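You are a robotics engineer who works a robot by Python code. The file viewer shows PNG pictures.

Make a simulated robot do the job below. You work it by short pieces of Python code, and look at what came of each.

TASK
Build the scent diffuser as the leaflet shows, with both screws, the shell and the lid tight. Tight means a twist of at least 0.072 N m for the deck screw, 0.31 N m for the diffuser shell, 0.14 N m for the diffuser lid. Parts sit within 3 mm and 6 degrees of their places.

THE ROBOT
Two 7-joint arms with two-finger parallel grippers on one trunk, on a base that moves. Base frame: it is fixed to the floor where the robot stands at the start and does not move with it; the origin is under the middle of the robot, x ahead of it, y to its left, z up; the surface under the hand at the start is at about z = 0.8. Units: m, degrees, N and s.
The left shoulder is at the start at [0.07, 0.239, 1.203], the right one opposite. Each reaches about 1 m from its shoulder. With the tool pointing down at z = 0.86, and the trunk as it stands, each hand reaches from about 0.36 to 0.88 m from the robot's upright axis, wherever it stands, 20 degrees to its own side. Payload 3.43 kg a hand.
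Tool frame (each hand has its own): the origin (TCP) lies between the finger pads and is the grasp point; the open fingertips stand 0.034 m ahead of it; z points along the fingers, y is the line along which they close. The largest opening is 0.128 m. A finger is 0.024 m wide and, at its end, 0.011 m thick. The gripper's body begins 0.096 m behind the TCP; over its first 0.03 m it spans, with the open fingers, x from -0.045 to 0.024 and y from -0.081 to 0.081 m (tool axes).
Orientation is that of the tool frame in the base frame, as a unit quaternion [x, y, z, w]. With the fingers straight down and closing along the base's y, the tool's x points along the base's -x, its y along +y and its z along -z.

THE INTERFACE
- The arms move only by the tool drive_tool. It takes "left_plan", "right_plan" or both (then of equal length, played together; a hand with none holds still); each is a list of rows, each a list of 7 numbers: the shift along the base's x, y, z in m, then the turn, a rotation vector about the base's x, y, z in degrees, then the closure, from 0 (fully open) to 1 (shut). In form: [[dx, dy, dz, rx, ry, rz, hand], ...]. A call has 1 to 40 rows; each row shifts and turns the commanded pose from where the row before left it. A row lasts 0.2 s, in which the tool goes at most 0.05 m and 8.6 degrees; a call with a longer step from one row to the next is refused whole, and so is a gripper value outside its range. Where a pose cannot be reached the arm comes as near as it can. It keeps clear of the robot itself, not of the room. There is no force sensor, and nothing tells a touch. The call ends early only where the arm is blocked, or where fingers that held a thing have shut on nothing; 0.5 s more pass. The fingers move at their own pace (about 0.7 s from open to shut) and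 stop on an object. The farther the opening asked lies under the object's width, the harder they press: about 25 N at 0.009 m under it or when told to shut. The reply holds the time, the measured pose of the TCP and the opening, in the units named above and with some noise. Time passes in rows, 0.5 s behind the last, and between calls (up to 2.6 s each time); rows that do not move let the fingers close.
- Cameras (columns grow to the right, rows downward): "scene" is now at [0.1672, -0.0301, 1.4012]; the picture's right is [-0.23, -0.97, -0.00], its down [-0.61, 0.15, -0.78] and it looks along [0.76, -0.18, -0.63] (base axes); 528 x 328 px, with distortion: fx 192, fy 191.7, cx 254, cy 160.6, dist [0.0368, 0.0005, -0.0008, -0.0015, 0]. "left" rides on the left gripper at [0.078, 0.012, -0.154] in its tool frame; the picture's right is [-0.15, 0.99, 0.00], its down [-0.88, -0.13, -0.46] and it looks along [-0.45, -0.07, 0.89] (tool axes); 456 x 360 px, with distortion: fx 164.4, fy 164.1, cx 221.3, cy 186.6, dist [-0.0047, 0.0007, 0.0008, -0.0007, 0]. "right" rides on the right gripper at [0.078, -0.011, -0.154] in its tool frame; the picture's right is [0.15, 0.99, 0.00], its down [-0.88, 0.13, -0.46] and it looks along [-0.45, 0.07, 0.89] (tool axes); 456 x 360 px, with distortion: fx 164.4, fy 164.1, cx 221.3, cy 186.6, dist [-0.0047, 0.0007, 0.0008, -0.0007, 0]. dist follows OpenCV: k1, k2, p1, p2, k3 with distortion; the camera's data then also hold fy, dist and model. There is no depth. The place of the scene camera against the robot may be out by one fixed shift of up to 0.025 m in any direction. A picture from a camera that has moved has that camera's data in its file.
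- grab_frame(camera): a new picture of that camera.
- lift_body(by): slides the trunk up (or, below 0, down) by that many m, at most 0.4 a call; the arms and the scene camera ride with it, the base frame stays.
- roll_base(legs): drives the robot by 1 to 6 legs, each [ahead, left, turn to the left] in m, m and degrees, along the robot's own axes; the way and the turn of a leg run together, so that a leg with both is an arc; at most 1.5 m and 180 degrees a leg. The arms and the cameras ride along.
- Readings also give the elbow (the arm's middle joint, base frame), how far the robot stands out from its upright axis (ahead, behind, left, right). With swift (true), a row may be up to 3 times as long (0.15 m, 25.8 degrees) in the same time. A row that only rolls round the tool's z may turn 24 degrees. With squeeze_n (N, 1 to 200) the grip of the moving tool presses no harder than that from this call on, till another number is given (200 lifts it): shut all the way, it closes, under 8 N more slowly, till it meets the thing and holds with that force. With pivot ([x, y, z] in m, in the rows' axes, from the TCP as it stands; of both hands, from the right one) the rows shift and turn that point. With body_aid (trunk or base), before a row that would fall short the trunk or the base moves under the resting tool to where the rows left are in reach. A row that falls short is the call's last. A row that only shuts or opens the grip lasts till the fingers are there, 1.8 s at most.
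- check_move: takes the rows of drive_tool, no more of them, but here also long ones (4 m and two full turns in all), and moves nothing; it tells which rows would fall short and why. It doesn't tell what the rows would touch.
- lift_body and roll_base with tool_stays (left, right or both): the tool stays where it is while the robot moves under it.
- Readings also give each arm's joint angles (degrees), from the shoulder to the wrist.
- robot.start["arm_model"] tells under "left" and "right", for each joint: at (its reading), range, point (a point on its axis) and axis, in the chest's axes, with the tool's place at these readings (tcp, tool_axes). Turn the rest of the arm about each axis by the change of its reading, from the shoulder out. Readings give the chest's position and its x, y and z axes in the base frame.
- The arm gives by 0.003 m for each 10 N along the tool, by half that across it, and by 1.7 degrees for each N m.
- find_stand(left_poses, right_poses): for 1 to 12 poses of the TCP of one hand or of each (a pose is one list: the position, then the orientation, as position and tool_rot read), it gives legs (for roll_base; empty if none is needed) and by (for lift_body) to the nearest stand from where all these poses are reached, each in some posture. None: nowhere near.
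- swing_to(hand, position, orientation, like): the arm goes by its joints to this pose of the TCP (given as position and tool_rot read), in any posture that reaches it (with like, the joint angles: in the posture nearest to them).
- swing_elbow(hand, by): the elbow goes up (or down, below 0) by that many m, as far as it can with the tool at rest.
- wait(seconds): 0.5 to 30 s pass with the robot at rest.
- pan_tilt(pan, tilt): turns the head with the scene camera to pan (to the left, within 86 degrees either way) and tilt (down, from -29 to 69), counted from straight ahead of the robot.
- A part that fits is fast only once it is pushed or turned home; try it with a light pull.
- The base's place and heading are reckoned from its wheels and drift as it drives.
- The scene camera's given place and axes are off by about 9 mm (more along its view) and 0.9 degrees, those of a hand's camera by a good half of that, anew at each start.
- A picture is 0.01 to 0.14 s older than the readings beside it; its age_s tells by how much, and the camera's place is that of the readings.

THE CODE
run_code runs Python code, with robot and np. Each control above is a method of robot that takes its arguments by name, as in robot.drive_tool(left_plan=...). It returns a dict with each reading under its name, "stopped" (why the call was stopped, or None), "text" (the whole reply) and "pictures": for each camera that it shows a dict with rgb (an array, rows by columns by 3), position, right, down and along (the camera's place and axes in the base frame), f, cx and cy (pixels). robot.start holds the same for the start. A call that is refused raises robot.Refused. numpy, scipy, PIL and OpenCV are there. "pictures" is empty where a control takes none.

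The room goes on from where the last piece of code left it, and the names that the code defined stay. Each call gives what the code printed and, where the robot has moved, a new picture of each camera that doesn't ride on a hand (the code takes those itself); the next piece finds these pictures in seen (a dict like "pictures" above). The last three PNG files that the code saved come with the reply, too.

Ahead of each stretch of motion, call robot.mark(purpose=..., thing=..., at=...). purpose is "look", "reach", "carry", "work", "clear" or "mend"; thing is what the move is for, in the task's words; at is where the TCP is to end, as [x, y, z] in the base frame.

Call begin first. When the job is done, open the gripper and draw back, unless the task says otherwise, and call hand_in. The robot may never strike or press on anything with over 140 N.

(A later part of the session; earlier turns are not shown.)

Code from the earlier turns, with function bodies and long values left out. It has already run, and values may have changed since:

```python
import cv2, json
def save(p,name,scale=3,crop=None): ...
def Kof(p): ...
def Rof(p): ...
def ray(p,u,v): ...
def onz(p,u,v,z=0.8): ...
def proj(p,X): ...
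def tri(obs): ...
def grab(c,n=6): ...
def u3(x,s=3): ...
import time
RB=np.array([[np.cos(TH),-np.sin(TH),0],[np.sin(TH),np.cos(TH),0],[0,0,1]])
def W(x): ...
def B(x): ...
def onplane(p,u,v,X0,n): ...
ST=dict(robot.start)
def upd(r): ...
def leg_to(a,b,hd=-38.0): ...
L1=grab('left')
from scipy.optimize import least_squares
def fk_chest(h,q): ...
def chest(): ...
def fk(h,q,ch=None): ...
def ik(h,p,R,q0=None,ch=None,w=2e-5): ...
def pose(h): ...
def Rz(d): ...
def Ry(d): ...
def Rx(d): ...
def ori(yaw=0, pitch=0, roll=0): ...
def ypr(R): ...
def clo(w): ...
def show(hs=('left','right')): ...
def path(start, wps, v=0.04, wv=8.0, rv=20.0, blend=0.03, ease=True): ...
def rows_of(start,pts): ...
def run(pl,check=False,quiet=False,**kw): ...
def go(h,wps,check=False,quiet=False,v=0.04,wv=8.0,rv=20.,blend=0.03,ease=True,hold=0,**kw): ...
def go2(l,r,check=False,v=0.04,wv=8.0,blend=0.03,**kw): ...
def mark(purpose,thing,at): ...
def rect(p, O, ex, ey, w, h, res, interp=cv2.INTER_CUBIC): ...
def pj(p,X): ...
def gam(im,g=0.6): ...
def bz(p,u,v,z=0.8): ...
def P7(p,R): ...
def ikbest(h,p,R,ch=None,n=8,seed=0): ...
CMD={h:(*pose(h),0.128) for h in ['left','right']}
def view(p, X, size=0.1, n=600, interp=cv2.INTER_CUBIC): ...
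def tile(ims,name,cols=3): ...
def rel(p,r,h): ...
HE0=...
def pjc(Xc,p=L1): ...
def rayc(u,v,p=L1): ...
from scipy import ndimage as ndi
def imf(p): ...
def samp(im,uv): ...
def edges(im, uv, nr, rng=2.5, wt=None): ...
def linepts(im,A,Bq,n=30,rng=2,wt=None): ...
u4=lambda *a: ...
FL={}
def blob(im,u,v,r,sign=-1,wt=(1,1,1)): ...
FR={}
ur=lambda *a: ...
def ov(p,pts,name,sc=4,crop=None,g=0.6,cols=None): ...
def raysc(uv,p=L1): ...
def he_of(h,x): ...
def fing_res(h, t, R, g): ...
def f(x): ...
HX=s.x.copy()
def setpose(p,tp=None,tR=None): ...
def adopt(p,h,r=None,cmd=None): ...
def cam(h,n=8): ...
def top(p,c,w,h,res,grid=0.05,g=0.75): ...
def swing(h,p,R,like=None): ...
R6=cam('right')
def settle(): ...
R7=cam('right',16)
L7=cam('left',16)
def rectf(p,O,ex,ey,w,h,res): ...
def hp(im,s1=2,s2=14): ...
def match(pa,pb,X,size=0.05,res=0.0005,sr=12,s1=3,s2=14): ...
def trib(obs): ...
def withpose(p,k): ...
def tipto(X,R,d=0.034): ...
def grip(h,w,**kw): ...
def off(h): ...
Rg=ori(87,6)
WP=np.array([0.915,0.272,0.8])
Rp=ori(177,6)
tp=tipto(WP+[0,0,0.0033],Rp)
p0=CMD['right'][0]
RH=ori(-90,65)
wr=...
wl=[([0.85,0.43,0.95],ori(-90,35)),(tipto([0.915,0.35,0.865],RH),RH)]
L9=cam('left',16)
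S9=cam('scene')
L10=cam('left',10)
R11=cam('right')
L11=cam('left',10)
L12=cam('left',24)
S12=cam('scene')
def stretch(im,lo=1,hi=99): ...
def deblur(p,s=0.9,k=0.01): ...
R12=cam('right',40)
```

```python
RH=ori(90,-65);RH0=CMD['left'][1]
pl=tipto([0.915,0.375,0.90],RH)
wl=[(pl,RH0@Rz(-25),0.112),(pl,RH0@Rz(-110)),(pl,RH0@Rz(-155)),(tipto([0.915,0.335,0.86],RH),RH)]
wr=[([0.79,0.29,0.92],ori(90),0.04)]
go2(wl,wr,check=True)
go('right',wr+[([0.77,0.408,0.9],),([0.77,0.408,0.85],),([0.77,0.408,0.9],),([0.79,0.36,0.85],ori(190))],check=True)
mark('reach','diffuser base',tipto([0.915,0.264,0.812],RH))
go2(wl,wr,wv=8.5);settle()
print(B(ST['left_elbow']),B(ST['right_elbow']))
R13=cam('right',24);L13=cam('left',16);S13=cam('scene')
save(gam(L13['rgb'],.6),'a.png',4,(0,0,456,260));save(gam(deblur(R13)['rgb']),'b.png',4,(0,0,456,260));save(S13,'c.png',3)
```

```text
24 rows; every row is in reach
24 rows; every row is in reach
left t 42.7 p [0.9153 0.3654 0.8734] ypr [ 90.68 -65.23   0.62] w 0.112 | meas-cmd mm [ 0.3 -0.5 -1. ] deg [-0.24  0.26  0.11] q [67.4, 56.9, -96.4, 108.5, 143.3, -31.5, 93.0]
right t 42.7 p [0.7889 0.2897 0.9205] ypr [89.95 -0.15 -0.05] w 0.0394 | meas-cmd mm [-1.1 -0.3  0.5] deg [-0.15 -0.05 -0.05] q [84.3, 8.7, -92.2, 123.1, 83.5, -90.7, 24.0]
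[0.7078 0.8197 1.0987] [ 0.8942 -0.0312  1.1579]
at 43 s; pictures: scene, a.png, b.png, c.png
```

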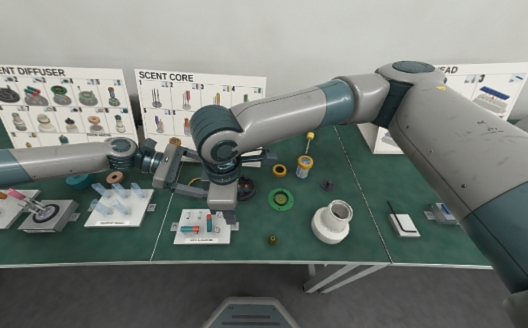

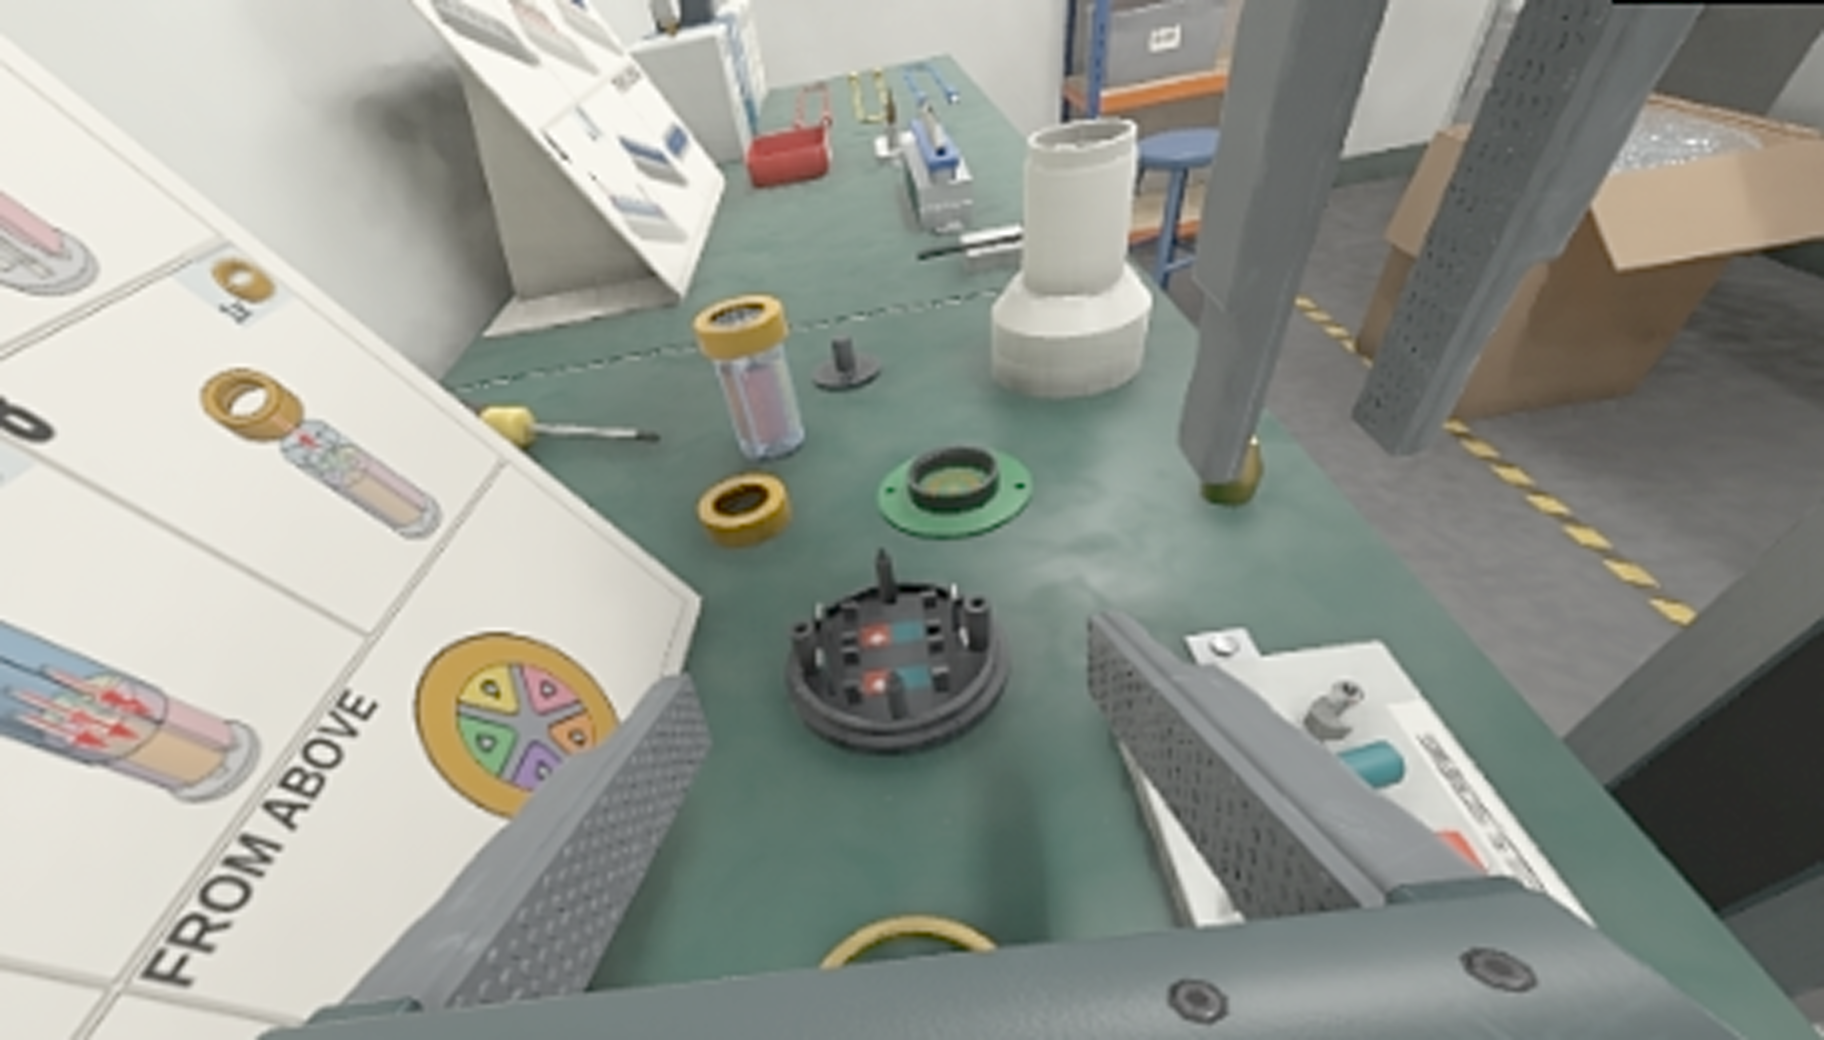

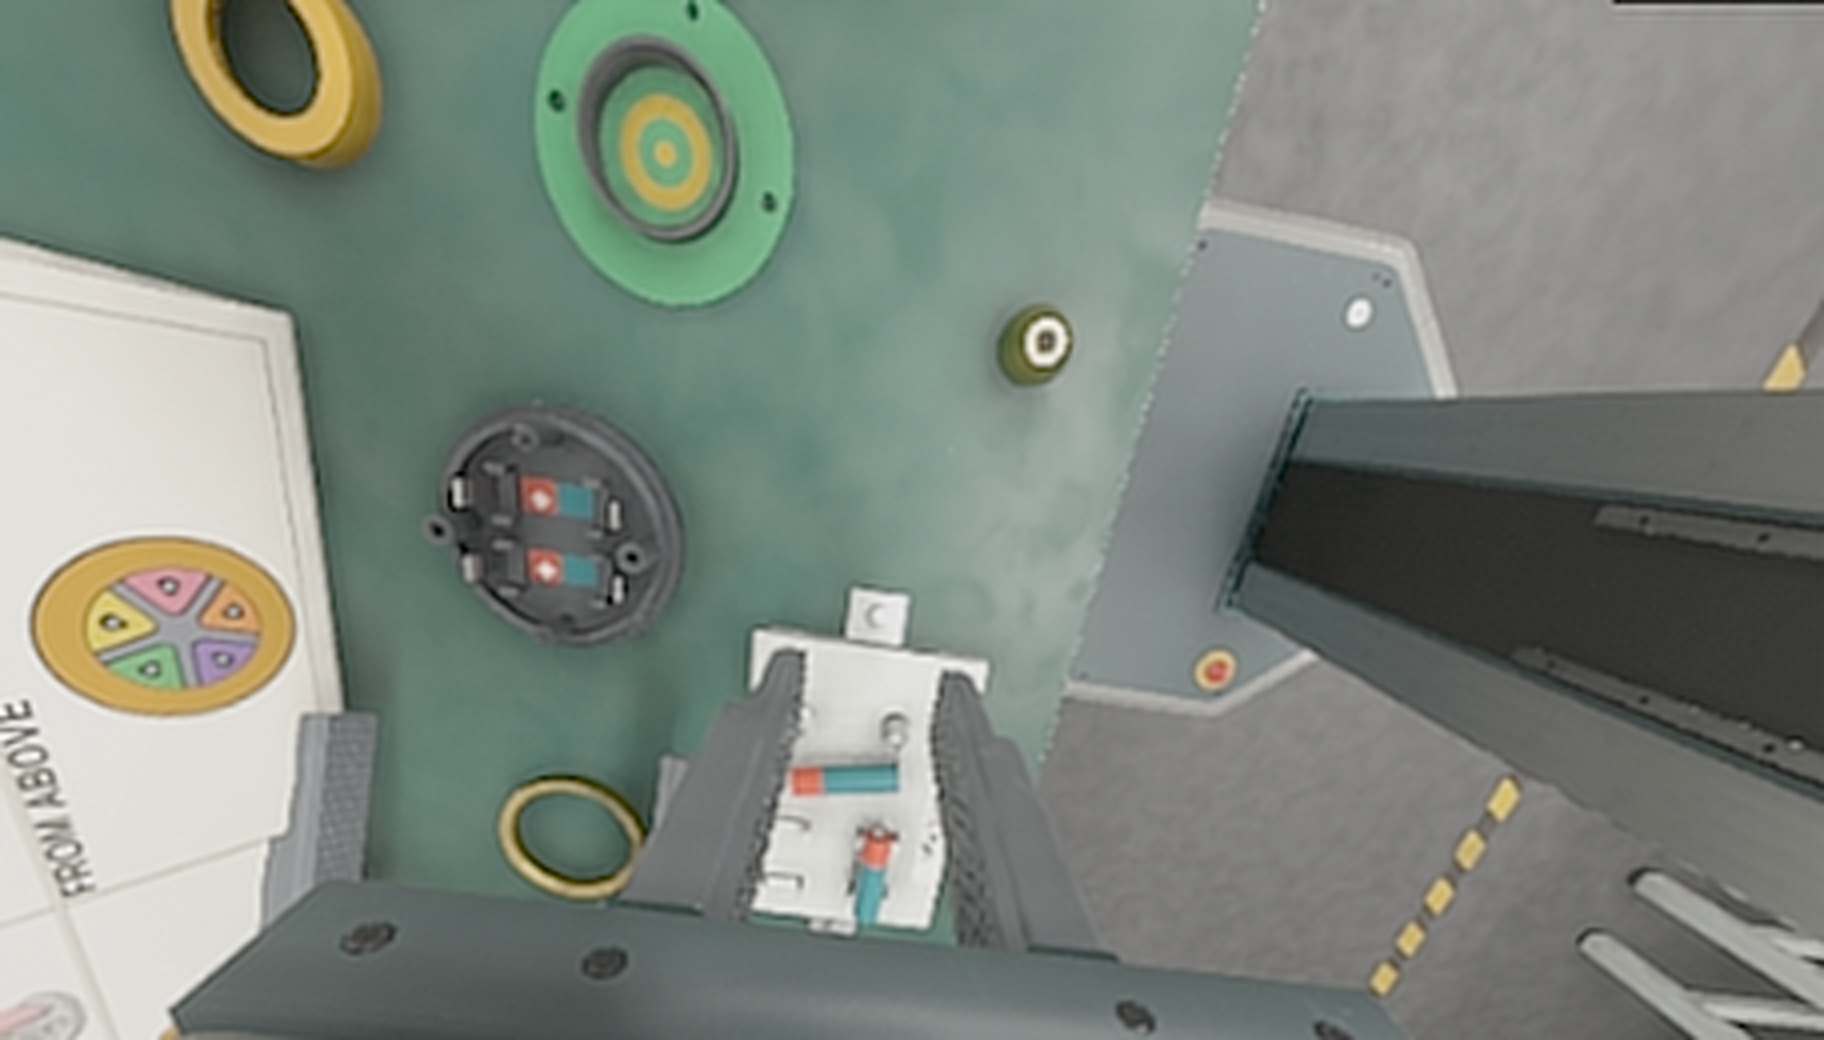

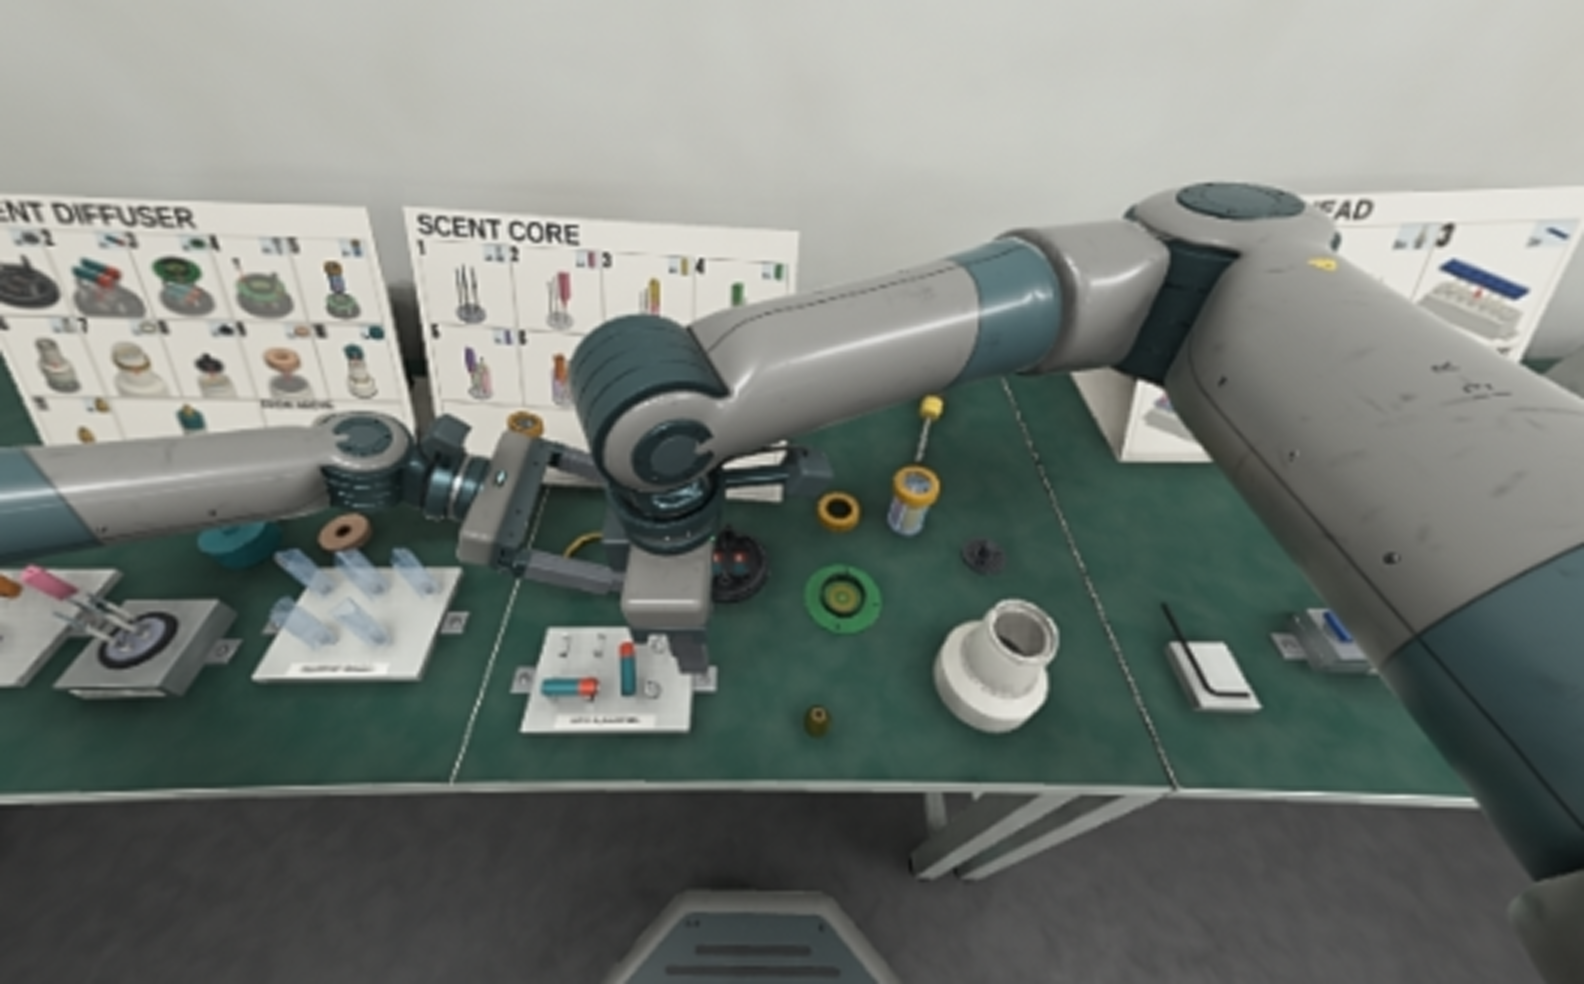

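```python
lib2=r'''
# model in mm / degrees, bench frame
def prep(p):
    if 'spl' not in p:
        im=deblur(p,0.9,0.02)['f32'] if p.get('hand')=='right' else imf(p)
        p['sharp']=np.clip(im+.5,0,255).astype(np.uint8)
        p['spl']=[ndi.spline_filter(im[...,c].astype(float),3,mode='nearest') for c in range(3)]
    if 'key' not in p: KEYS.append(p); p['key']='P%d'%len(KEYS)
    M.setdefault(p['key'],np.zeros(6)); return p
def sampp(p,uv): return np.stack([ndi.map_coordinates(s,[uv[...,1],uv[...,0]],order=3,mode='nearest',prefilter=False) for s in p['spl']],-1)
def rv(x): return cv2.Rodrigues(np.radians(np.array(x,float)))[0]
def toolpose(p,m=None):
    m=m or M; d=m[p['key']]; return p['tp']*1000+d[:3], rv(d[3:])@p['tR']
def campose(p,m=None):
    m=m or M; tp,tR=toolpose(p,m); h=p['hand']; x=m['he_'+h]
    return tp+tR@(HE0[h][0]*1000+x[:3]), tR@rv(x[3:])@HE0[h][1]
def pm(p,X,m=None):
    c,R=campose(p,m); Xc=(np.atleast_2d(X)-c)@R; Xc[:,2]=np.maximum(Xc[:,2],1); return pjc(Xc)
def sync(p):
    c,R=campose(p); p['position']=W(c/1000); p['right'],p['down'],p['along']=(RB@R).T; return p
def sharp(p):
    q=dict(sync(prep(p))); q['rgb']=p['sharp']; return q
def circ(c,r,a0=0,a1=360,n=48,R=np.eye(3)):
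    t=np.radians(a0+(np.arange(n)+.5)/n*(a1-a0)); u=np.c_[np.cos(t),np.sin(t),0*t]@R.T
    return np.array(c)+r*u, np.c_[-np.sin(t),np.cos(t),0*t]@R.T
def seg(A,Bq,n=12,t0=.1,t1=.9):
    A=np.array(A,float);Bq=np.array(Bq,float);return A+np.linspace(t0,t1,n)[:,None]*(Bq-A),np.tile((Bq-A)/np.linalg.norm(Bq-A),(n,1))
def sil(A,Bq,r,C,s,n=12,r1=None):
    A=np.array(A,float);Bq=np.array(Bq,float);d=(Bq-A)/np.linalg.norm(Bq-A);v=C-A;v=v-d*(v@d);D=np.linalg.norm(v);v/=D
    o=v*r/D+s*np.cross(d,v)*np.sqrt(max(1e-6,1-(r/D)**2));return seg(A+r*o,Bq+(r if r1 is None else r1)*o,n,0,1)
def arc(c,r,C,near=True,half=70,n=24,R=np.eye(3)):
    v=R.T@(C-np.array(c));a=np.degrees(np.arctan2(v[1],v[0]))+(0 if near else 180);return circ(c,r,a-half,a+half,n,R)
def own_mask(p):
    if 'mask' in p: return p['mask']
    h=p['hand'];t,R=he_of(h,M['he_'+h]);m=np.zeros((360,456),np.uint8);w=p['w']/2
    for s in(-1,1):
        for zs,ths in [((.034,-.007),(.011,.011)),((-.007,-.096),(.017,.02))]:
            X=np.array([[x,s*(w+k*th),z] for x in(-.0125,.0125) for k in(0,1) for z,th in zip(zs,ths)])
            cv2.fillConvexPoly(m,cv2.convexHull(np.round(pjc((X-t)@R)).astype(np.int32)),1)
    e=(FL if h=='left' else FR)['hous'];co=np.polyfit(e[:,0],e[:,1],1);yy,xx=np.mgrid[:360,:456];m[yy>np.polyval(co,xx)]=1
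    m[:2]=1;m[:,:1]=1;m[:,-1:]=1
    p['mask']=cv2.dilate(m,np.ones((5,5),np.uint8));return p['mask']
def vis(p,uv):
    i=np.round(uv).astype(int);ok=(i[:,0]>=0)&(i[:,0]<456)&(i[:,1]>=0)&(i[:,1]<360)
    return ok&(own_mask(p)[np.clip(i[:,1],0,359),np.clip(i[:,0],0,455)]==0)
def measure(p,ft,rng):
    C=campose(p)[0]
    if ft.get('uv') is not None: return dict(p=p,ft=ft,e=np.atleast_2d(ft['uv']),ok=np.ones(len(np.atleast_2d(ft['uv'])),bool),nr=None)
    if ft.get('blob'):
        X=np.atleast_2d(ft['f'](M,C,p));out=[];r=ft['blob'];g=np.linspace(-1,1,31)*r*1.0;xx,yy=np.meshgrid(g,g);d=np.hypot(xx,yy);ok=vis(p,pm(p,X))
        for i,x in enumerate(X):
            x0=x.copy();x=x.copy()
            for _ in range(12):
                v=sampp(p,pm(p,x+np.c_[xx.ravel(),yy.ravel(),0*xx.ravel()])).reshape(31,31,3)@np.array(ft.get('wt',(-1,-1,-1)),float)
                bg=np.median(v[(d>.8*r)&(d<r)]);mx=v[d<.7*r].max();w=np.clip((v-bg)/(mx-bg+1e-6)-.35,0,.45)*(d<r)+1e-9
                x[:2]+=[(w*xx).sum()/w.sum(),(w*yy).sum()/w.sum()]
            ok[i]&=(mx-bg>ft.get('th',20))&(np.linalg.norm(x-x0)<1.5*r);out.append(pm(p,x)[0])
        return dict(p=p,ft=ft,e=np.array(out),ok=ok,nr=None)
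    X,T=ft['f'](M,C,p);uv=pm(p,X);t=pm(p,X+.2*T)-uv;t/=np.linalg.norm(t,axis=1)[:,None]+1e-12;nr=np.c_[-t[:,1],t[:,0]]
    rng=min(rng,ft.get('rng',9))
    s=np.arange(-rng-.5,rng+.51,0.1);V=sampp(p,uv[:,None]+nr[:,None]*s[None,:,None]);D=V[:,10:]-V[:,:-10];s=s[5:-5]
    wt=ft.get('wt');g=np.linalg.norm(D,axis=2) if wt is None else D@(np.array(wt,float)/np.linalg.norm(wt))
    if ft.get('abs'): g=np.abs(g)
    k=np.argmax(g,1);ok=(k>0)&(k<len(s)-1);k=np.clip(k,1,len(s)-2);i=np.arange(len(k));a,b,c=g[i,k-1],g[i,k],g[i,k+1]
    o=s[k]+0.1*np.clip(0.5*(a-c)/(a-2*b+c-1e-9),-1,1);ok&=(b>ft.get('th',10))
    ok&=vis(p,uv) if not ft.get('nomask') else (uv[:,0]>2)&(uv[:,0]<453)&(uv[:,1]>3)
    if ft.get('keep'): ok&=ft['keep'](X,uv)
    return dict(p=p,ft=ft,e=uv+nr*o[:,None],ok=ok,nr=nr)
def resid(o,m,cp=None):
    p=o['p'];c,R=cp or campose(p,m);X=o['ft']['f'](m,c,p)
    if o['nr'] is None: return (pjc((np.atleast_2d(X)-c)@R)-o['e'])[o['ok']].ravel()
    return ((pjc((X[0]-c)@R)-o['e'])*o['nr']).sum(1)[o['ok']]
def fit(obs,free,poses=True,rngs=(3,2,1.2),he=False,extra=None,verbose=True,psig=(1.2,.2)):
    # obs: [(pic,[feature names])]; free: {name: prior sigma}
    pics=[prep(p) for p,_ in obs];free=dict(free);pri={k:np.atleast_1d(np.array(M[k],float)).copy() for k in free}
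    for p in (pics if poses is True else (poses or [])): free[p['key']]=[psig[0]]*3+[psig[1]]*3;pri[p['key']]=np.zeros(6)
    if he:
        for k in('he_left','he_right'): free[k]=[8,8,8,.6,.6,.6];pri[k]=np.zeros(6)
        free['fing']=[9,9,9,9,9,9,9,.3,.1];pri['fing']=np.r_[HX[12:19],34,63.95]
    ks=list(free);sz=[len(pri[k]) for k in ks];ix=np.r_[0,np.cumsum(sz)];sg=np.concatenate([np.broadcast_to(np.array(free[k],float),(n,)) for k,n in zip(ks,sz)]);x0=np.concatenate([pri[k] for k in ks])
    def unpack(x):
        m=dict(M)
        for i,k in enumerate(ks): m[k]=x[ix[i]:ix[i+1]].copy() if np.ndim(M[k]) else float(x[ix[i]])
        return m
    for rng in rngs:
        O=[]
        for p,names in obs:
            for n in names:
                o=measure(p,FT[n] if isinstance(n,str) else n,rng);o['n']=n if isinstance(n,str) else n.get('name','?');O.append(o)
        def f(z):
            m=unpack(x0+z*sg);out=[z];cps={p['key']:campose(p,m) for p in pics}
            for o in O:
                if o['ok'].any():
                    r=resid(o,m,cps[o['p']['key']]);c=.25*max(1,rng);r=np.sign(r)*c*np.sqrt(np.log1p((r/c)**2)) if o['nr'] is not None else r/(1+(r/(2*c))**2)**.25
                    out.append(r/o['ft'].get('sig',.15 if o['nr'] is None else .4))
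            if he: out+=[fing_res(h,*he_of(h,m['he_'+h]),m['fing']) for h in('left','right')]
            if extra: out.append(np.atleast_1d(extra(m)))
            return np.concatenate(out)
        s=least_squares(f,(np.concatenate([np.atleast_1d(M[k]) for k in ks])-x0)/sg,diff_step=None,max_nfev=15,method='lm' if False else 'trf',x_scale=1.0,jac=lambda z:numjac(f,z))
        M.update(unpack(x0+s.x*sg))
    sd=np.sqrt(np.diag(np.linalg.inv(s.jac.T@s.jac)))*sg
    if verbose:
        for i,k in enumerate(ks): print(k,np.round(M[k],2),'+-',np.round(sd[ix[i]:ix[i+1]],2))
        for p in pics: print(p['key'],p['hand'],' '.join('%s:%d/%.2f'%(o['n'],o['ok'].sum(),np.median(np.abs(resid(o,M))) if o['ok'].any() else 0) for o in O if o['p'] is p))
    for p in pics: sync(p)
    global LASTO;LASTO=O
    return O
def numjac(f,z):
    f0=f(z);J=np.empty((len(f0),len(z)))
    for i in range(len(z)):
        y=z.copy();y[i]+=1e-4;J[:,i]=(f(y)-f0)/1e-4
    return J
def vw(p,X,size=100,n=600,names=(),g=.6,meas=True,st=False):
    X=np.array(X,float);q=sharp(p);C,Rc=campose(p);im=gam(view(q,X/1000,size/1000,n),g)
    if st: im=stretch(im)
    d=X-C;D=np.linalg.norm(d);d/=D;ex=np.cross(d,[0,0,1.]);ex/=np.linalg.norm(ex);ey=np.cross(d,ex)
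    def dot(V,col,r):
        V=V*(D/(V@d))[:,None]
        for x,y in zip(V@ex*n/size+n/2,V@ey*n/size+n/2):
            if abs(x)<5000 and abs(y)<5000: cv2.circle(im,(int(x*16),int(y*16)),r,col,-1,cv2.LINE_AA,4)
    for nm in names:
        Y=FT[nm]['f'](M,C,p) if isinstance(nm,str) else nm;Y=Y[0] if isinstance(Y,tuple) else np.atleast_2d(Y);dot(Y-C,(255,0,255),20)
    if meas:
        for o in LASTO:
            if o['p'] is p and o['ok'].any() and any(isinstance(k,str) and k==o['n'] for k in names): dot(raysc(o['e'][o['ok']])@Rc.T,(255,255,0),13)
    return im
def vpick(p,X,size,n,x,y):
    # pixel of picture p seen at (x,y) of vw(p,X,size,n)
    X=np.array(X,float);C,Rc=campose(p);d=X-C;d/=np.linalg.norm(d);ex=np.cross(d,[0,0,1.]);ex/=np.linalg.norm(ex);ey=np.cross(d,ex)
    return pm(p,X+ex*(x-n/2)*size/n+ey*(y-n/2)*size/n)[0]
'''
open('lib2.py','w').write(lib2);exec(lib2)
KEYS=[];LASTO=[]
M=dict(he_left=HX[:6].copy(),he_right=HX[6:12].copy(),fing=HX[12:].copy(),zt=800.,
 oring=np.array([984.,140,13,24,14]),deck=np.array([877.5,149,-13.]),dk=np.array([2.,40.5,34.2,14.5,8]),
 ring=np.array([921.,420,13,34,29.5]),tray=np.array([787.,373,0,100,150,10]),base=np.array([915.5,273,0,0.,0,0]),bs=np.array([47.,8,34.2,31]))
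def brot(m): return Rz(m['base'][3])@rv([m['base'][4],m['base'][5],0])
def bpt(m,X): return np.array([m['base'][0],m['base'][1],m['zt']+m['base'][2]])+np.array(X,float)@brot(m).T
def dpt(m,X): return np.array([m['deck'][0],m['deck'][1],m['zt']+m['dk'][0]])+np.array(X,float)@rv([0,0,m['deck'][2]]).T
def tpt(m,i,j,top=1):
    t=m['tray'];return np.array([t[0],t[1],m['zt']+t[5]*top])+rv([0,0,t[2]])@[i*t[3]/2,j*t[4]/2,0]
FT={}
FT['or_o']=dict(f=lambda m,C,p:arc([*m['oring'][:2],m['zt']+m['oring'][2]],m['oring'][3],C,False,85),wt=(-1,0,1))
FT['or_i']=dict(f=lambda m,C,p:circ([*m['oring'][:2],m['zt']+m['oring'][2]],m['oring'][4],n=24),wt=(1,.5,0))
FT['or_b']=dict(f=lambda m,C,p:arc([*m['oring'][:2],m['zt']],m['oring'][3],C,True,65,16),wt=(-1,0,1),th=6)
FT['dk_o']=dict(f=lambda m,C,p:arc(dpt(m,[0,0,0]),m['dk'][1],C,True,130,40),wt=(.5,-1,.5),th=5)
FT['dk_g']=dict(f=lambda m,C,p:circ(dpt(m,[0,0,0]),m['dk'][3],n=24),wt=(-1,0,0))
FT['dk_h']=dict(f=lambda m,C,p:dpt(m,[[m['dk'][2],0,-.3],[-m['dk'][2],0,-.3]]),blob=4.5,wt=(0,-1,0),sig=.25)
FT['rg_o']=dict(f=lambda m,C,p:circ([*m['ring'][:2],m['zt']+m['ring'][2]],m['ring'][3]),wt=(-1,-.5,0),th=20)
FT['rg_i']=dict(f=lambda m,C,p:circ([*m['ring'][:2],m['zt']+m['ring'][2]],m['ring'][4]),wt=(1,.5,0),th=20)
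FT['rg_b']=dict(f=lambda m,C,p:arc([*m['ring'][:2],m['zt']],m['ring'][3],C,True,60),wt=(-.5,0,1),th=6)
for n,(a,b) in dict(t_back=((1,-1),(1,1)),t_left=((1,1),(-1,1)),t_front=((-1,1),(-1,-1)),t_right=((-1,-1),(1,-1))).items():
    FT[n]=dict(f=lambda m,C,p,a=a,b=b:seg(tpt(m,*a),tpt(m,*b),20,.04,.96),wt=(-1,-1,-1),th=40,keep=lambda X,uv:np.abs(X[:,0]-787)>17)
TR=['t_back','t_left','t_front','t_right']
FT['b_h']=dict(f=lambda m,C,p:bpt(m,[[m['bs'][2],0,m['bs'][3]],[-m['bs'][2],0,m['bs'][3]]]),blob=3.8,th=25,sig=.2)
FT['b_bot']=dict(f=lambda m,C,p:arc(bpt(m,[0,0,0]),m['bs'][0],C,True,65,30,brot(m)),wt=(-1,1,0),th=3)
FT['b_far']=dict(f=lambda m,C,p:arc(bpt(m,[0,0,m['bs'][1]]),m['bs'][0],C,True,110,30,brot(m)))
OBS=[(L7,TR+['rg_o','rg_i']),(L12,['t_back','t_left','rg_o','rg_i','rg_b','b_bot']),(L13,['or_o','or_i','or_b','dk_o','dk_h','t_right','t_front','b_h','b_bot','rg_o','rg_i']),
 (R13,['or_o','or_i','or_b','dk_o','dk_g','dk_h','b_h','b_bot','rg_o','rg_i']+TR),(R12,['or_i','dk_o','dk_g','dk_h','b_h','b_bot','rg_o','rg_i']+TR),(R11,['or_o','or_i','or_b','dk_o','dk_h','b_h','b_bot','rg_o','rg_i']+TR),
 (R7,['or_o','or_i','or_b','dk_o']),(R6,['or_i','dk_o','dk_g']+TR)]
for p,_ in OBS: prep(p)
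t=time.time()
O=fit(OBS,dict(zt=3,oring=4,deck=3,dk=1.5,ring=3,tray=4,base=[3,3,.01,2,.01,.01],bs=2),rngs=(4,2.5));print(time.time()-t)
tile([vw(p,[880,280,810],380,800,n) for p,n in OBS[2:6]],'a.png',2)
tile([vw(p,[880,380,810],280,800,n) for p,n in OBS[:2]],'b.png',2)
```

```text
zt 799.5 +- [0.61]
oring [989.19 143.59  12.39  23.76  15.19] +- [0.47 0.5  0.23 0.1  0.06]
deck [876.78 147.56 -12.81] +- [0.47 0.49 0.25]
dk [ 2.4  40.53 34.33 14.34  8.  ] +- [0.22 0.09 0.15 0.08 1.5 ]
ring [919.65 418.39   8.92  33.47  29.09] +- [0.47 0.5  0.09 0.09 0.08]
tray [787.79 373.54   0.18  99.67 149.59   8.87] +- [0.53 0.49 0.11 0.28 0.35 0.2 ]
base [915.49 271.47   0.     0.26  -0.    -0.  ] +- [0.43 0.43 0.01 0.18 0.01 0.01]
bs [45.81  8.   34.38 29.22] +- [0.12 2.   0.12 0.23]
P1 [ 1.8   0.64 -0.25  0.01  0.12  0.1 ] +- [0.65 0.69 0.61 0.17 0.15 0.1 ]
P2 [-0.29  0.67 -1.95 -0.02 -0.27  0.18] +- [0.47 0.67 0.54 0.07 0.1  0.12]
P3 [-0.87  0.97  0.06  0.12  0.11 -0.04] +- [0.48 0.56 0.54 0.09 0.09 0.08]
P4 [ 0.54 -1.25 -0.34  0.07 -0.05  0.1 ] +- [0.53 0.52 0.53 0.09 0.11 0.08]
P5 [-0.28 -1.49  1.27  0.11 -0.02 -0.06] +- [0.48 0.49 0.49 0.1  0.12 0.08]
P6 [-0.21 -0.85  0.54  0.32  0.19  0.02] +- [0.45 0.45 0.47 0.07 0.11 0.08]
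P7 [-0.01 -0.33  0.61  0.06 -0.07 -0.19] +- [0.67 0.77 0.84 0.18 0.13 0.12]
P8 [-0.81  2.07  0.23 -0.06 -0.16 -0.08] +- [0.73 0.81 0.89 0.12 0.14 0.09]
P1 left t_back:20/0.14 t_left:13/0.09 t_front:20/0.17 t_right:13/0.08 rg_o:48/0.13 rg_i:48/0.20
P2 left t_back:20/0.04 t_left:7/0.46 rg_o:48/0.79 rg_i:48/0.31 rg_b:19/0.08 b_bot:25/0.06
P3 left or_o:24/0.14 or_i:24/0.09 or_b:16/0.08 dk_o:40/0.07 dk_h:2/0.06 t_right:6/0.11 t_front:13/0.08 b_h:2/0.03 b_bot:20/0.11 rg_o:12/0.08 rg_i:10/0.10
P4 right or_o:11/0.13 or_i:16/0.09 or_b:15/0.12 dk_o:35/0.05 dk_g:24/0.08 dk_h:2/0.17 b_h:2/0.15 b_bot:30/0.14 rg_o:31/0.17 rg_i:32/0.21 t_back:1/0.31 t_left:10/0.11 t_front:3/0.06 t_right:4/0.11
P5 right or_i:24/0.11 dk_o:40/0.09 dk_g:24/0.07 dk_h:2/0.07 b_h:2/0.16 b_bot:28/0.13 rg_o:24/0.14 rg_i:24/0.20 t_back:17/0.11 t_left:0/0.00 t_front:8/0.07 t_right:13/0.09
P6 right or_o:24/0.06 or_i:19/0.07 or_b:14/0.03 dk_o:20/0.19 dk_h:1/0.10 b_h:2/0.05 b_bot:1/0.28 rg_o:47/0.33 rg_i:48/0.22 t_back:9/0.15 t_left:0/0.00 t_front:0/0.00 t_right:4/0.13
P7 right or_o:24/0.05 or_i:24/0.16 or_b:15/0.20 dk_o:37/0.09
P8 right or_i:24/0.31 dk_o:29/0.15 dk_g:23/0.20 t_back:5/0.49 t_left:6/0.23 t_front:20/0.06 t_right:13/0.12
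12.871227741241455
at 43 s; pictures: a.png, b.png
```

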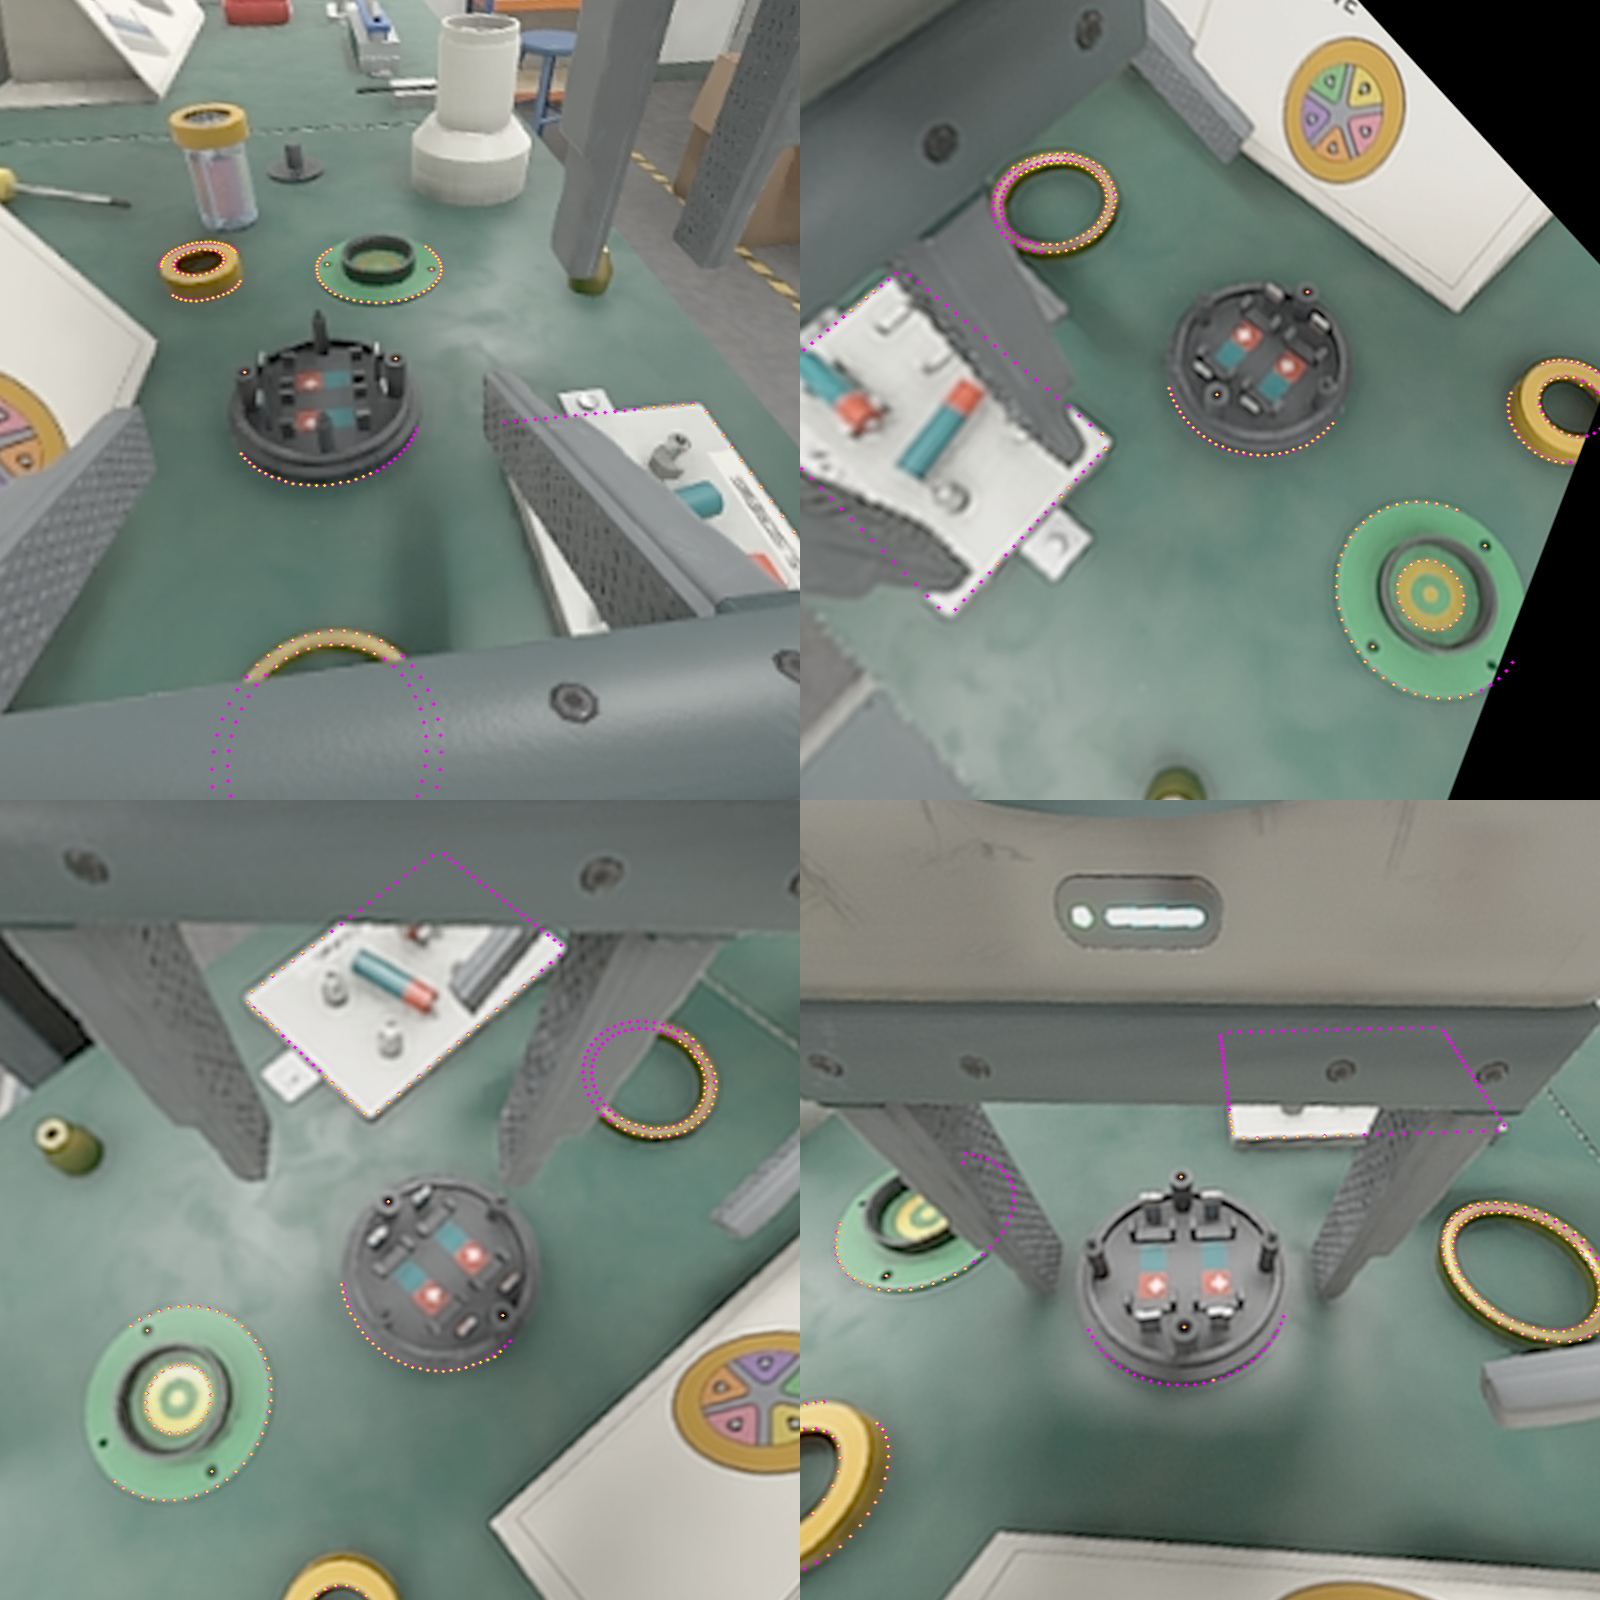

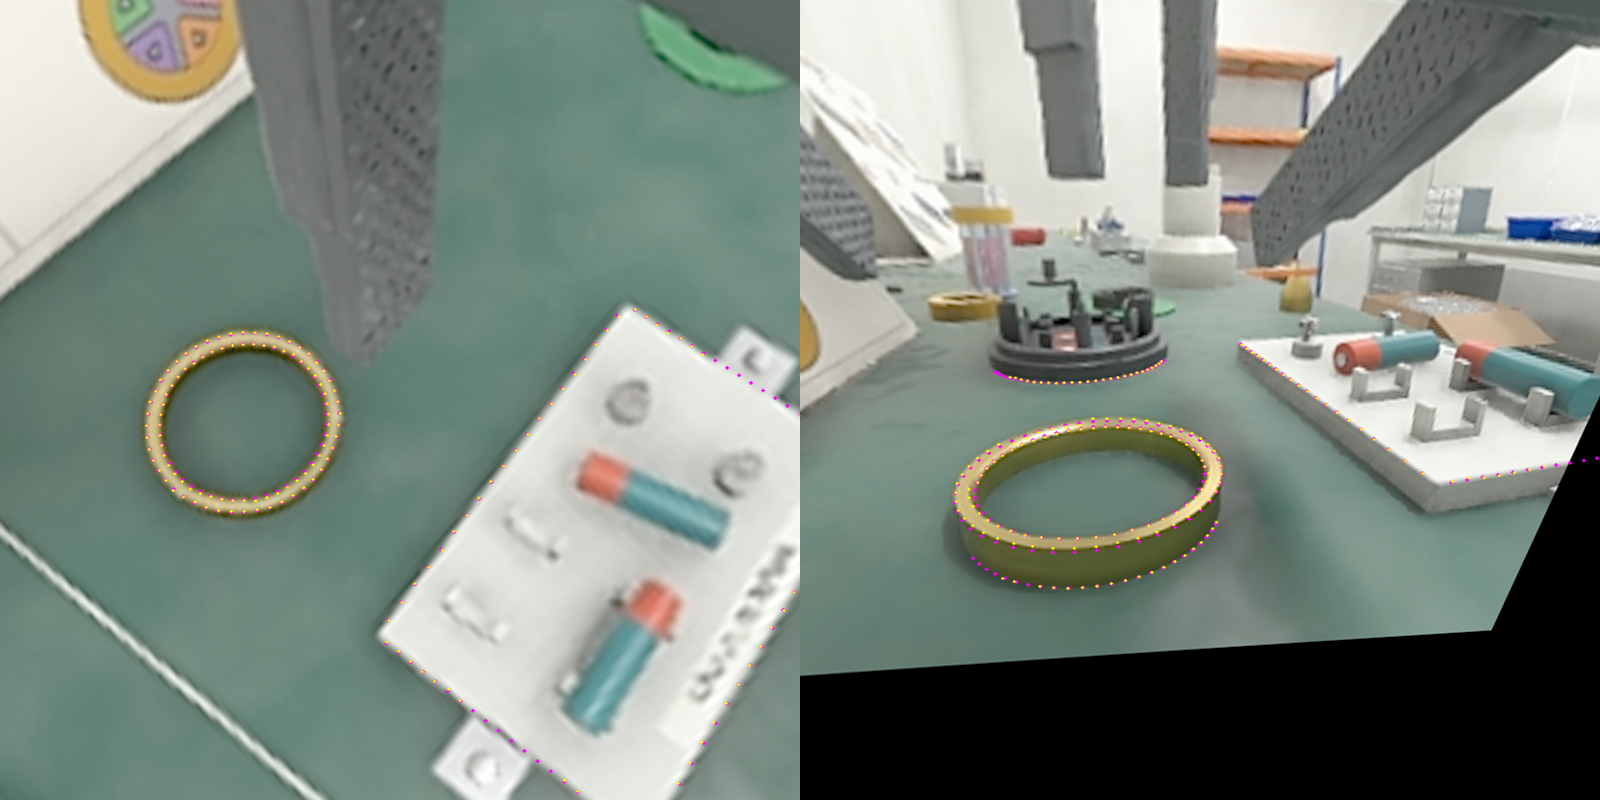

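```python
M['ring'][2:]=[10,33,29.5];FT['rg_o']['sig']=FT['rg_i']['sig']=.7
def cellfr(m,k):
    # centre, rotation (x toward plus end)
    c=m[k];return c[:3],Rz(c[3])@Ry(c[4])
def addcell(k,fr):
    def P_(m,p,x): c,R=fr(m,p);return c+R[:,0]*x
    for s,n in((1,'a'),(-1,'b')):
        FT[k+'_t'+n]=dict(f=lambda m,C,p,s=s:sil(P_(m,p,-23),P_(m,p,9),m['cl'][0],C,s,16),wt=(-1,.5,.5),abs=True,th=8,nomask=k=='ch')
        FT[k+'_r'+n]=dict(f=lambda m,C,p,s=s:sil(P_(m,p,14),P_(m,p,22),m['cl'][0],C,s,6),wt=(-1,.5,.5),abs=True,th=12,nomask=k=='ch')
    RX=np.array([[0,0,1.],[1,0,0],[0,1,0]])
    FT[k+'_m']=dict(f=lambda m,C,p:arc(P_(m,p,m['cl'][2]),m['cl'][0],C,True,60,10,fr(m,p)[1]@RX),wt=(-1,.5,.5),abs=True,th=25,nomask=k=='ch')
    FT[k+'_n']=dict(f=lambda m,C,p:arc(P_(m,p,-m['cl'][1]),m['cl'][0]-.2,C,(C-P_(m,p,-m['cl'][1]))@fr(m,p)[1][:,0]>0,60,10,fr(m,p)[1]@RX),wt=(-1,.5,.5),abs=True,th=8,nomask=k=='ch')
    FT[k+'_p']=dict(f=lambda m,C,p:arc(P_(m,p,m['cl'][1]),m['cl'][0]-.2,C,(C-P_(m,p,m['cl'][1]))@fr(m,p)[1][:,0]<0,60,10,fr(m,p)[1]@RX),wt=(-1,.5,.5),abs=True,th=12,nomask=k=='ch')
    return [k+x for x in('_ta','_tb','_ra','_rb','_m','_n','_p')]
M.update(cl=np.array([7.1,24.6,12]),c1=np.array([770.,409,819,-90,0]),c2=np.array([790.,361,816,10,0]))
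C1=addcell('c1',lambda m,p:cellfr(m,'c1'));C2=addcell('c2',lambda m,p:cellfr(m,'c2'))
OBS2=[(p,n+(C1+C2 if p in (None,) else [])) for p,n in OBS]
for i,x in {0:C1+C2,1:C1+C2,3:C1+C2,4:C2}.items(): OBS2[i]=(OBS[i][0],OBS[i][1]+x)
O=fit(OBS2,dict(zt=3,oring=4,deck=3,dk=1.5,ring=3,tray=4,base=[3,3,.01,2,.01,.01],bs=2,cl=1,c1=[3,3,3,3,.1],c2=[3,3,3,3,.1]),rngs=(3,2,1.2),he=True)
tile([vw(OBS2[i][0],[785,380,815],120,700,C1+C2) for i in (0,1,3,4)],'a.png',2)
save(vw(L13,bpt(M,[0,0,15]),110,1300,st=True)[200:1100],'b.png',1)
```

```text
zt 799.65 +- [0.62]
oring [989.24 143.58  12.5   23.76  15.26] +- [0.48 0.53 0.25 0.11 0.07]
deck [876.73 147.45 -12.79] +- [0.47 0.5  0.26]
dk [ 2.46 40.58 34.35 14.33  8.  ] +- [0.24 0.1  0.16 0.08 1.5 ]
ring [919.66 418.47   8.73  33.51  28.98] +- [0.48 0.52 0.15 0.12 0.11]
tray [787.66 373.63   0.19  99.55 149.68   8.88] +- [0.53 0.5  0.12 0.29 0.38 0.23]
base [915.42 271.56   0.     0.29  -0.    -0.  ] +- [0.43 0.44 0.01 0.19 0.01 0.01]
bs [45.9   8.   34.4  29.19] +- [0.14 2.   0.12 0.25]
cl [ 6.19 23.6  10.31] +- [0.06 0.11 0.15]
c1 [772.39 408.76 820.57 -89.38  -0.03] +- [0.55 0.55 0.64 0.39 0.1 ]
c2 [791.53 360.21 816.66  10.76   0.01] +- [0.52 0.49 0.63 0.33 0.1 ]
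P1 [ 1.37  0.71 -0.61  0.04  0.03  0.09] +- [0.64 0.72 0.64 0.17 0.16 0.12]
P2 [-0.28  0.47 -1.88  0.04 -0.18  0.05] +- [0.48 0.68 0.56 0.12 0.12 0.13]
P3 [-0.85  1.02  0.08  0.05  0.1  -0.04] +- [0.5  0.6  0.58 0.12 0.12 0.1 ]
P4 [ 0.48 -1.12 -0.2  -0.03  0.03  0.12] +- [0.52 0.55 0.52 0.12 0.12 0.09]
P5 [-0.51 -1.32  1.16 -0.03 -0.08  0.01] +- [0.49 0.51 0.5  0.12 0.13 0.08]
P6 [-0.32 -0.77  0.41  0.19  0.19  0.07] +- [0.47 0.46 0.49 0.09 0.13 0.09]
P7 [ 0.23 -0.23  0.56  0.02 -0.01 -0.14] +- [0.71 0.8  0.86 0.18 0.14 0.13]
P8 [-0.6   1.49  0.17 -0.05 -0.06 -0.1 ] +- [0.77 0.83 0.95 0.13 0.15 0.1 ]
he_left [-8.2  -1.72 11.34  0.2  -0.37  0.22] +- [0.22 0.23 0.43 0.05 0.1  0.07]
he_right [-0.12  3.14 -1.07 -0.39 -0.02 -0.18] +- [0.25 0.2  0.44 0.05 0.09 0.07]
fing [  11.75   11.69   22.46 -103.78   28.98   52.76  -95.57   33.87   64.02] +- [0.17 0.11 0.58 0.63 0.33 0.6  0.7  0.29 0.1 ]
P1 left t_back:20/0.11 t_left:13/0.11 t_front:20/0.15 t_right:13/0.11 rg_o:48/0.12 rg_i:48/0.28 c1_ta:16/0.14 c1_tb:16/0.13 c1_ra:6/0.32 c1_rb:6/0.14 c1_m:10/0.22 c1_n:10/0.18 c1_p:10/0.11 c2_ta:15/0.19 c2_tb:15/0.05 c2_ra:6/0.17 c2_rb:6/0.13 c2_m:10/0.05 c2_n:10/0.14 c2_p:10/0.06
P2 left t_back:20/0.07 t_left:6/0.46 rg_o:32/0.71 rg_i:44/0.15 rg_b:19/0.07 b_bot:26/0.07 c1_ta:16/0.11 c1_tb:0/0.00 c1_ra:5/0.06 c1_rb:0/0.00 c1_m:6/0.39 c1_n:0/0.00 c1_p:7/0.41 c2_ta:13/0.30 c2_tb:2/0.75 c2_ra:6/0.08 c2_rb:3/1.09 c2_m:8/0.26 c2_n:8/0.32 c2_p:4/0.22
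P3 left or_o:24/0.16 or_i:24/0.10 or_b:16/0.06 dk_o:40/0.06 dk_h:2/0.06 t_right:6/0.15 t_front:13/0.07 b_h:2/0.02 b_bot:20/0.12 rg_o:12/0.06 rg_i:10/0.10
P4 right or_o:10/0.07 or_i:15/0.10 or_b:15/0.13 dk_o:35/0.06 dk_g:24/0.08 dk_h:2/0.16 b_h:2/0.12 b_bot:30/0.12 rg_o:31/0.14 rg_i:33/0.17 t_back:1/0.34 t_left:10/0.08 t_front:3/0.12 t_right:3/0.09 c1_ta:15/0.24 c1_tb:15/0.38 c1_ra:6/0.12 c1_rb:6/0.09 c1_m:10/0.15 c1_n:10/0.18 c1_p:1/0.61 c2_ta:16/0.23 c2_tb:16/0.30 c2_ra:4/0.08 c2_rb:6/0.08 c2_m:10/0.05 c2_n:10/0.05 c2_p:0/0.00
P5 right or_i:24/0.10 dk_o:40/0.09 dk_g:24/0.09 dk_h:2/0.06 b_h:2/0.11 b_bot:29/0.20 rg_o:24/0.23 rg_i:24/0.27 t_back:17/0.14 t_left:0/0.00 t_front:8/0.06 t_right:13/0.15 c2_ta:15/0.03 c2_tb:15/0.09 c2_ra:6/0.03 c2_rb:6/0.28 c2_m:10/0.03 c2_n:10/0.13 c2_p:10/1.05
P6 right or_o:24/0.08 or_i:24/0.09 or_b:16/0.06 dk_o:20/0.18 dk_h:1/0.11 b_h:2/0.06 b_bot:1/0.42 rg_o:45/0.39 rg_i:48/0.23 t_back:9/0.11 t_left:0/0.00 t_front:0/0.00 t_right:4/0.09
P7 right or_o:24/0.04 or_i:24/0.18 or_b:16/0.21 dk_o:35/0.08
P8 right or_i:24/0.37 dk_o:29/0.13 dk_g:22/0.14 t_back:5/0.59 t_left:7/0.24 t_front:20/0.04 t_right:13/0.12
at 43 s; pictures: a.png, b.png
```

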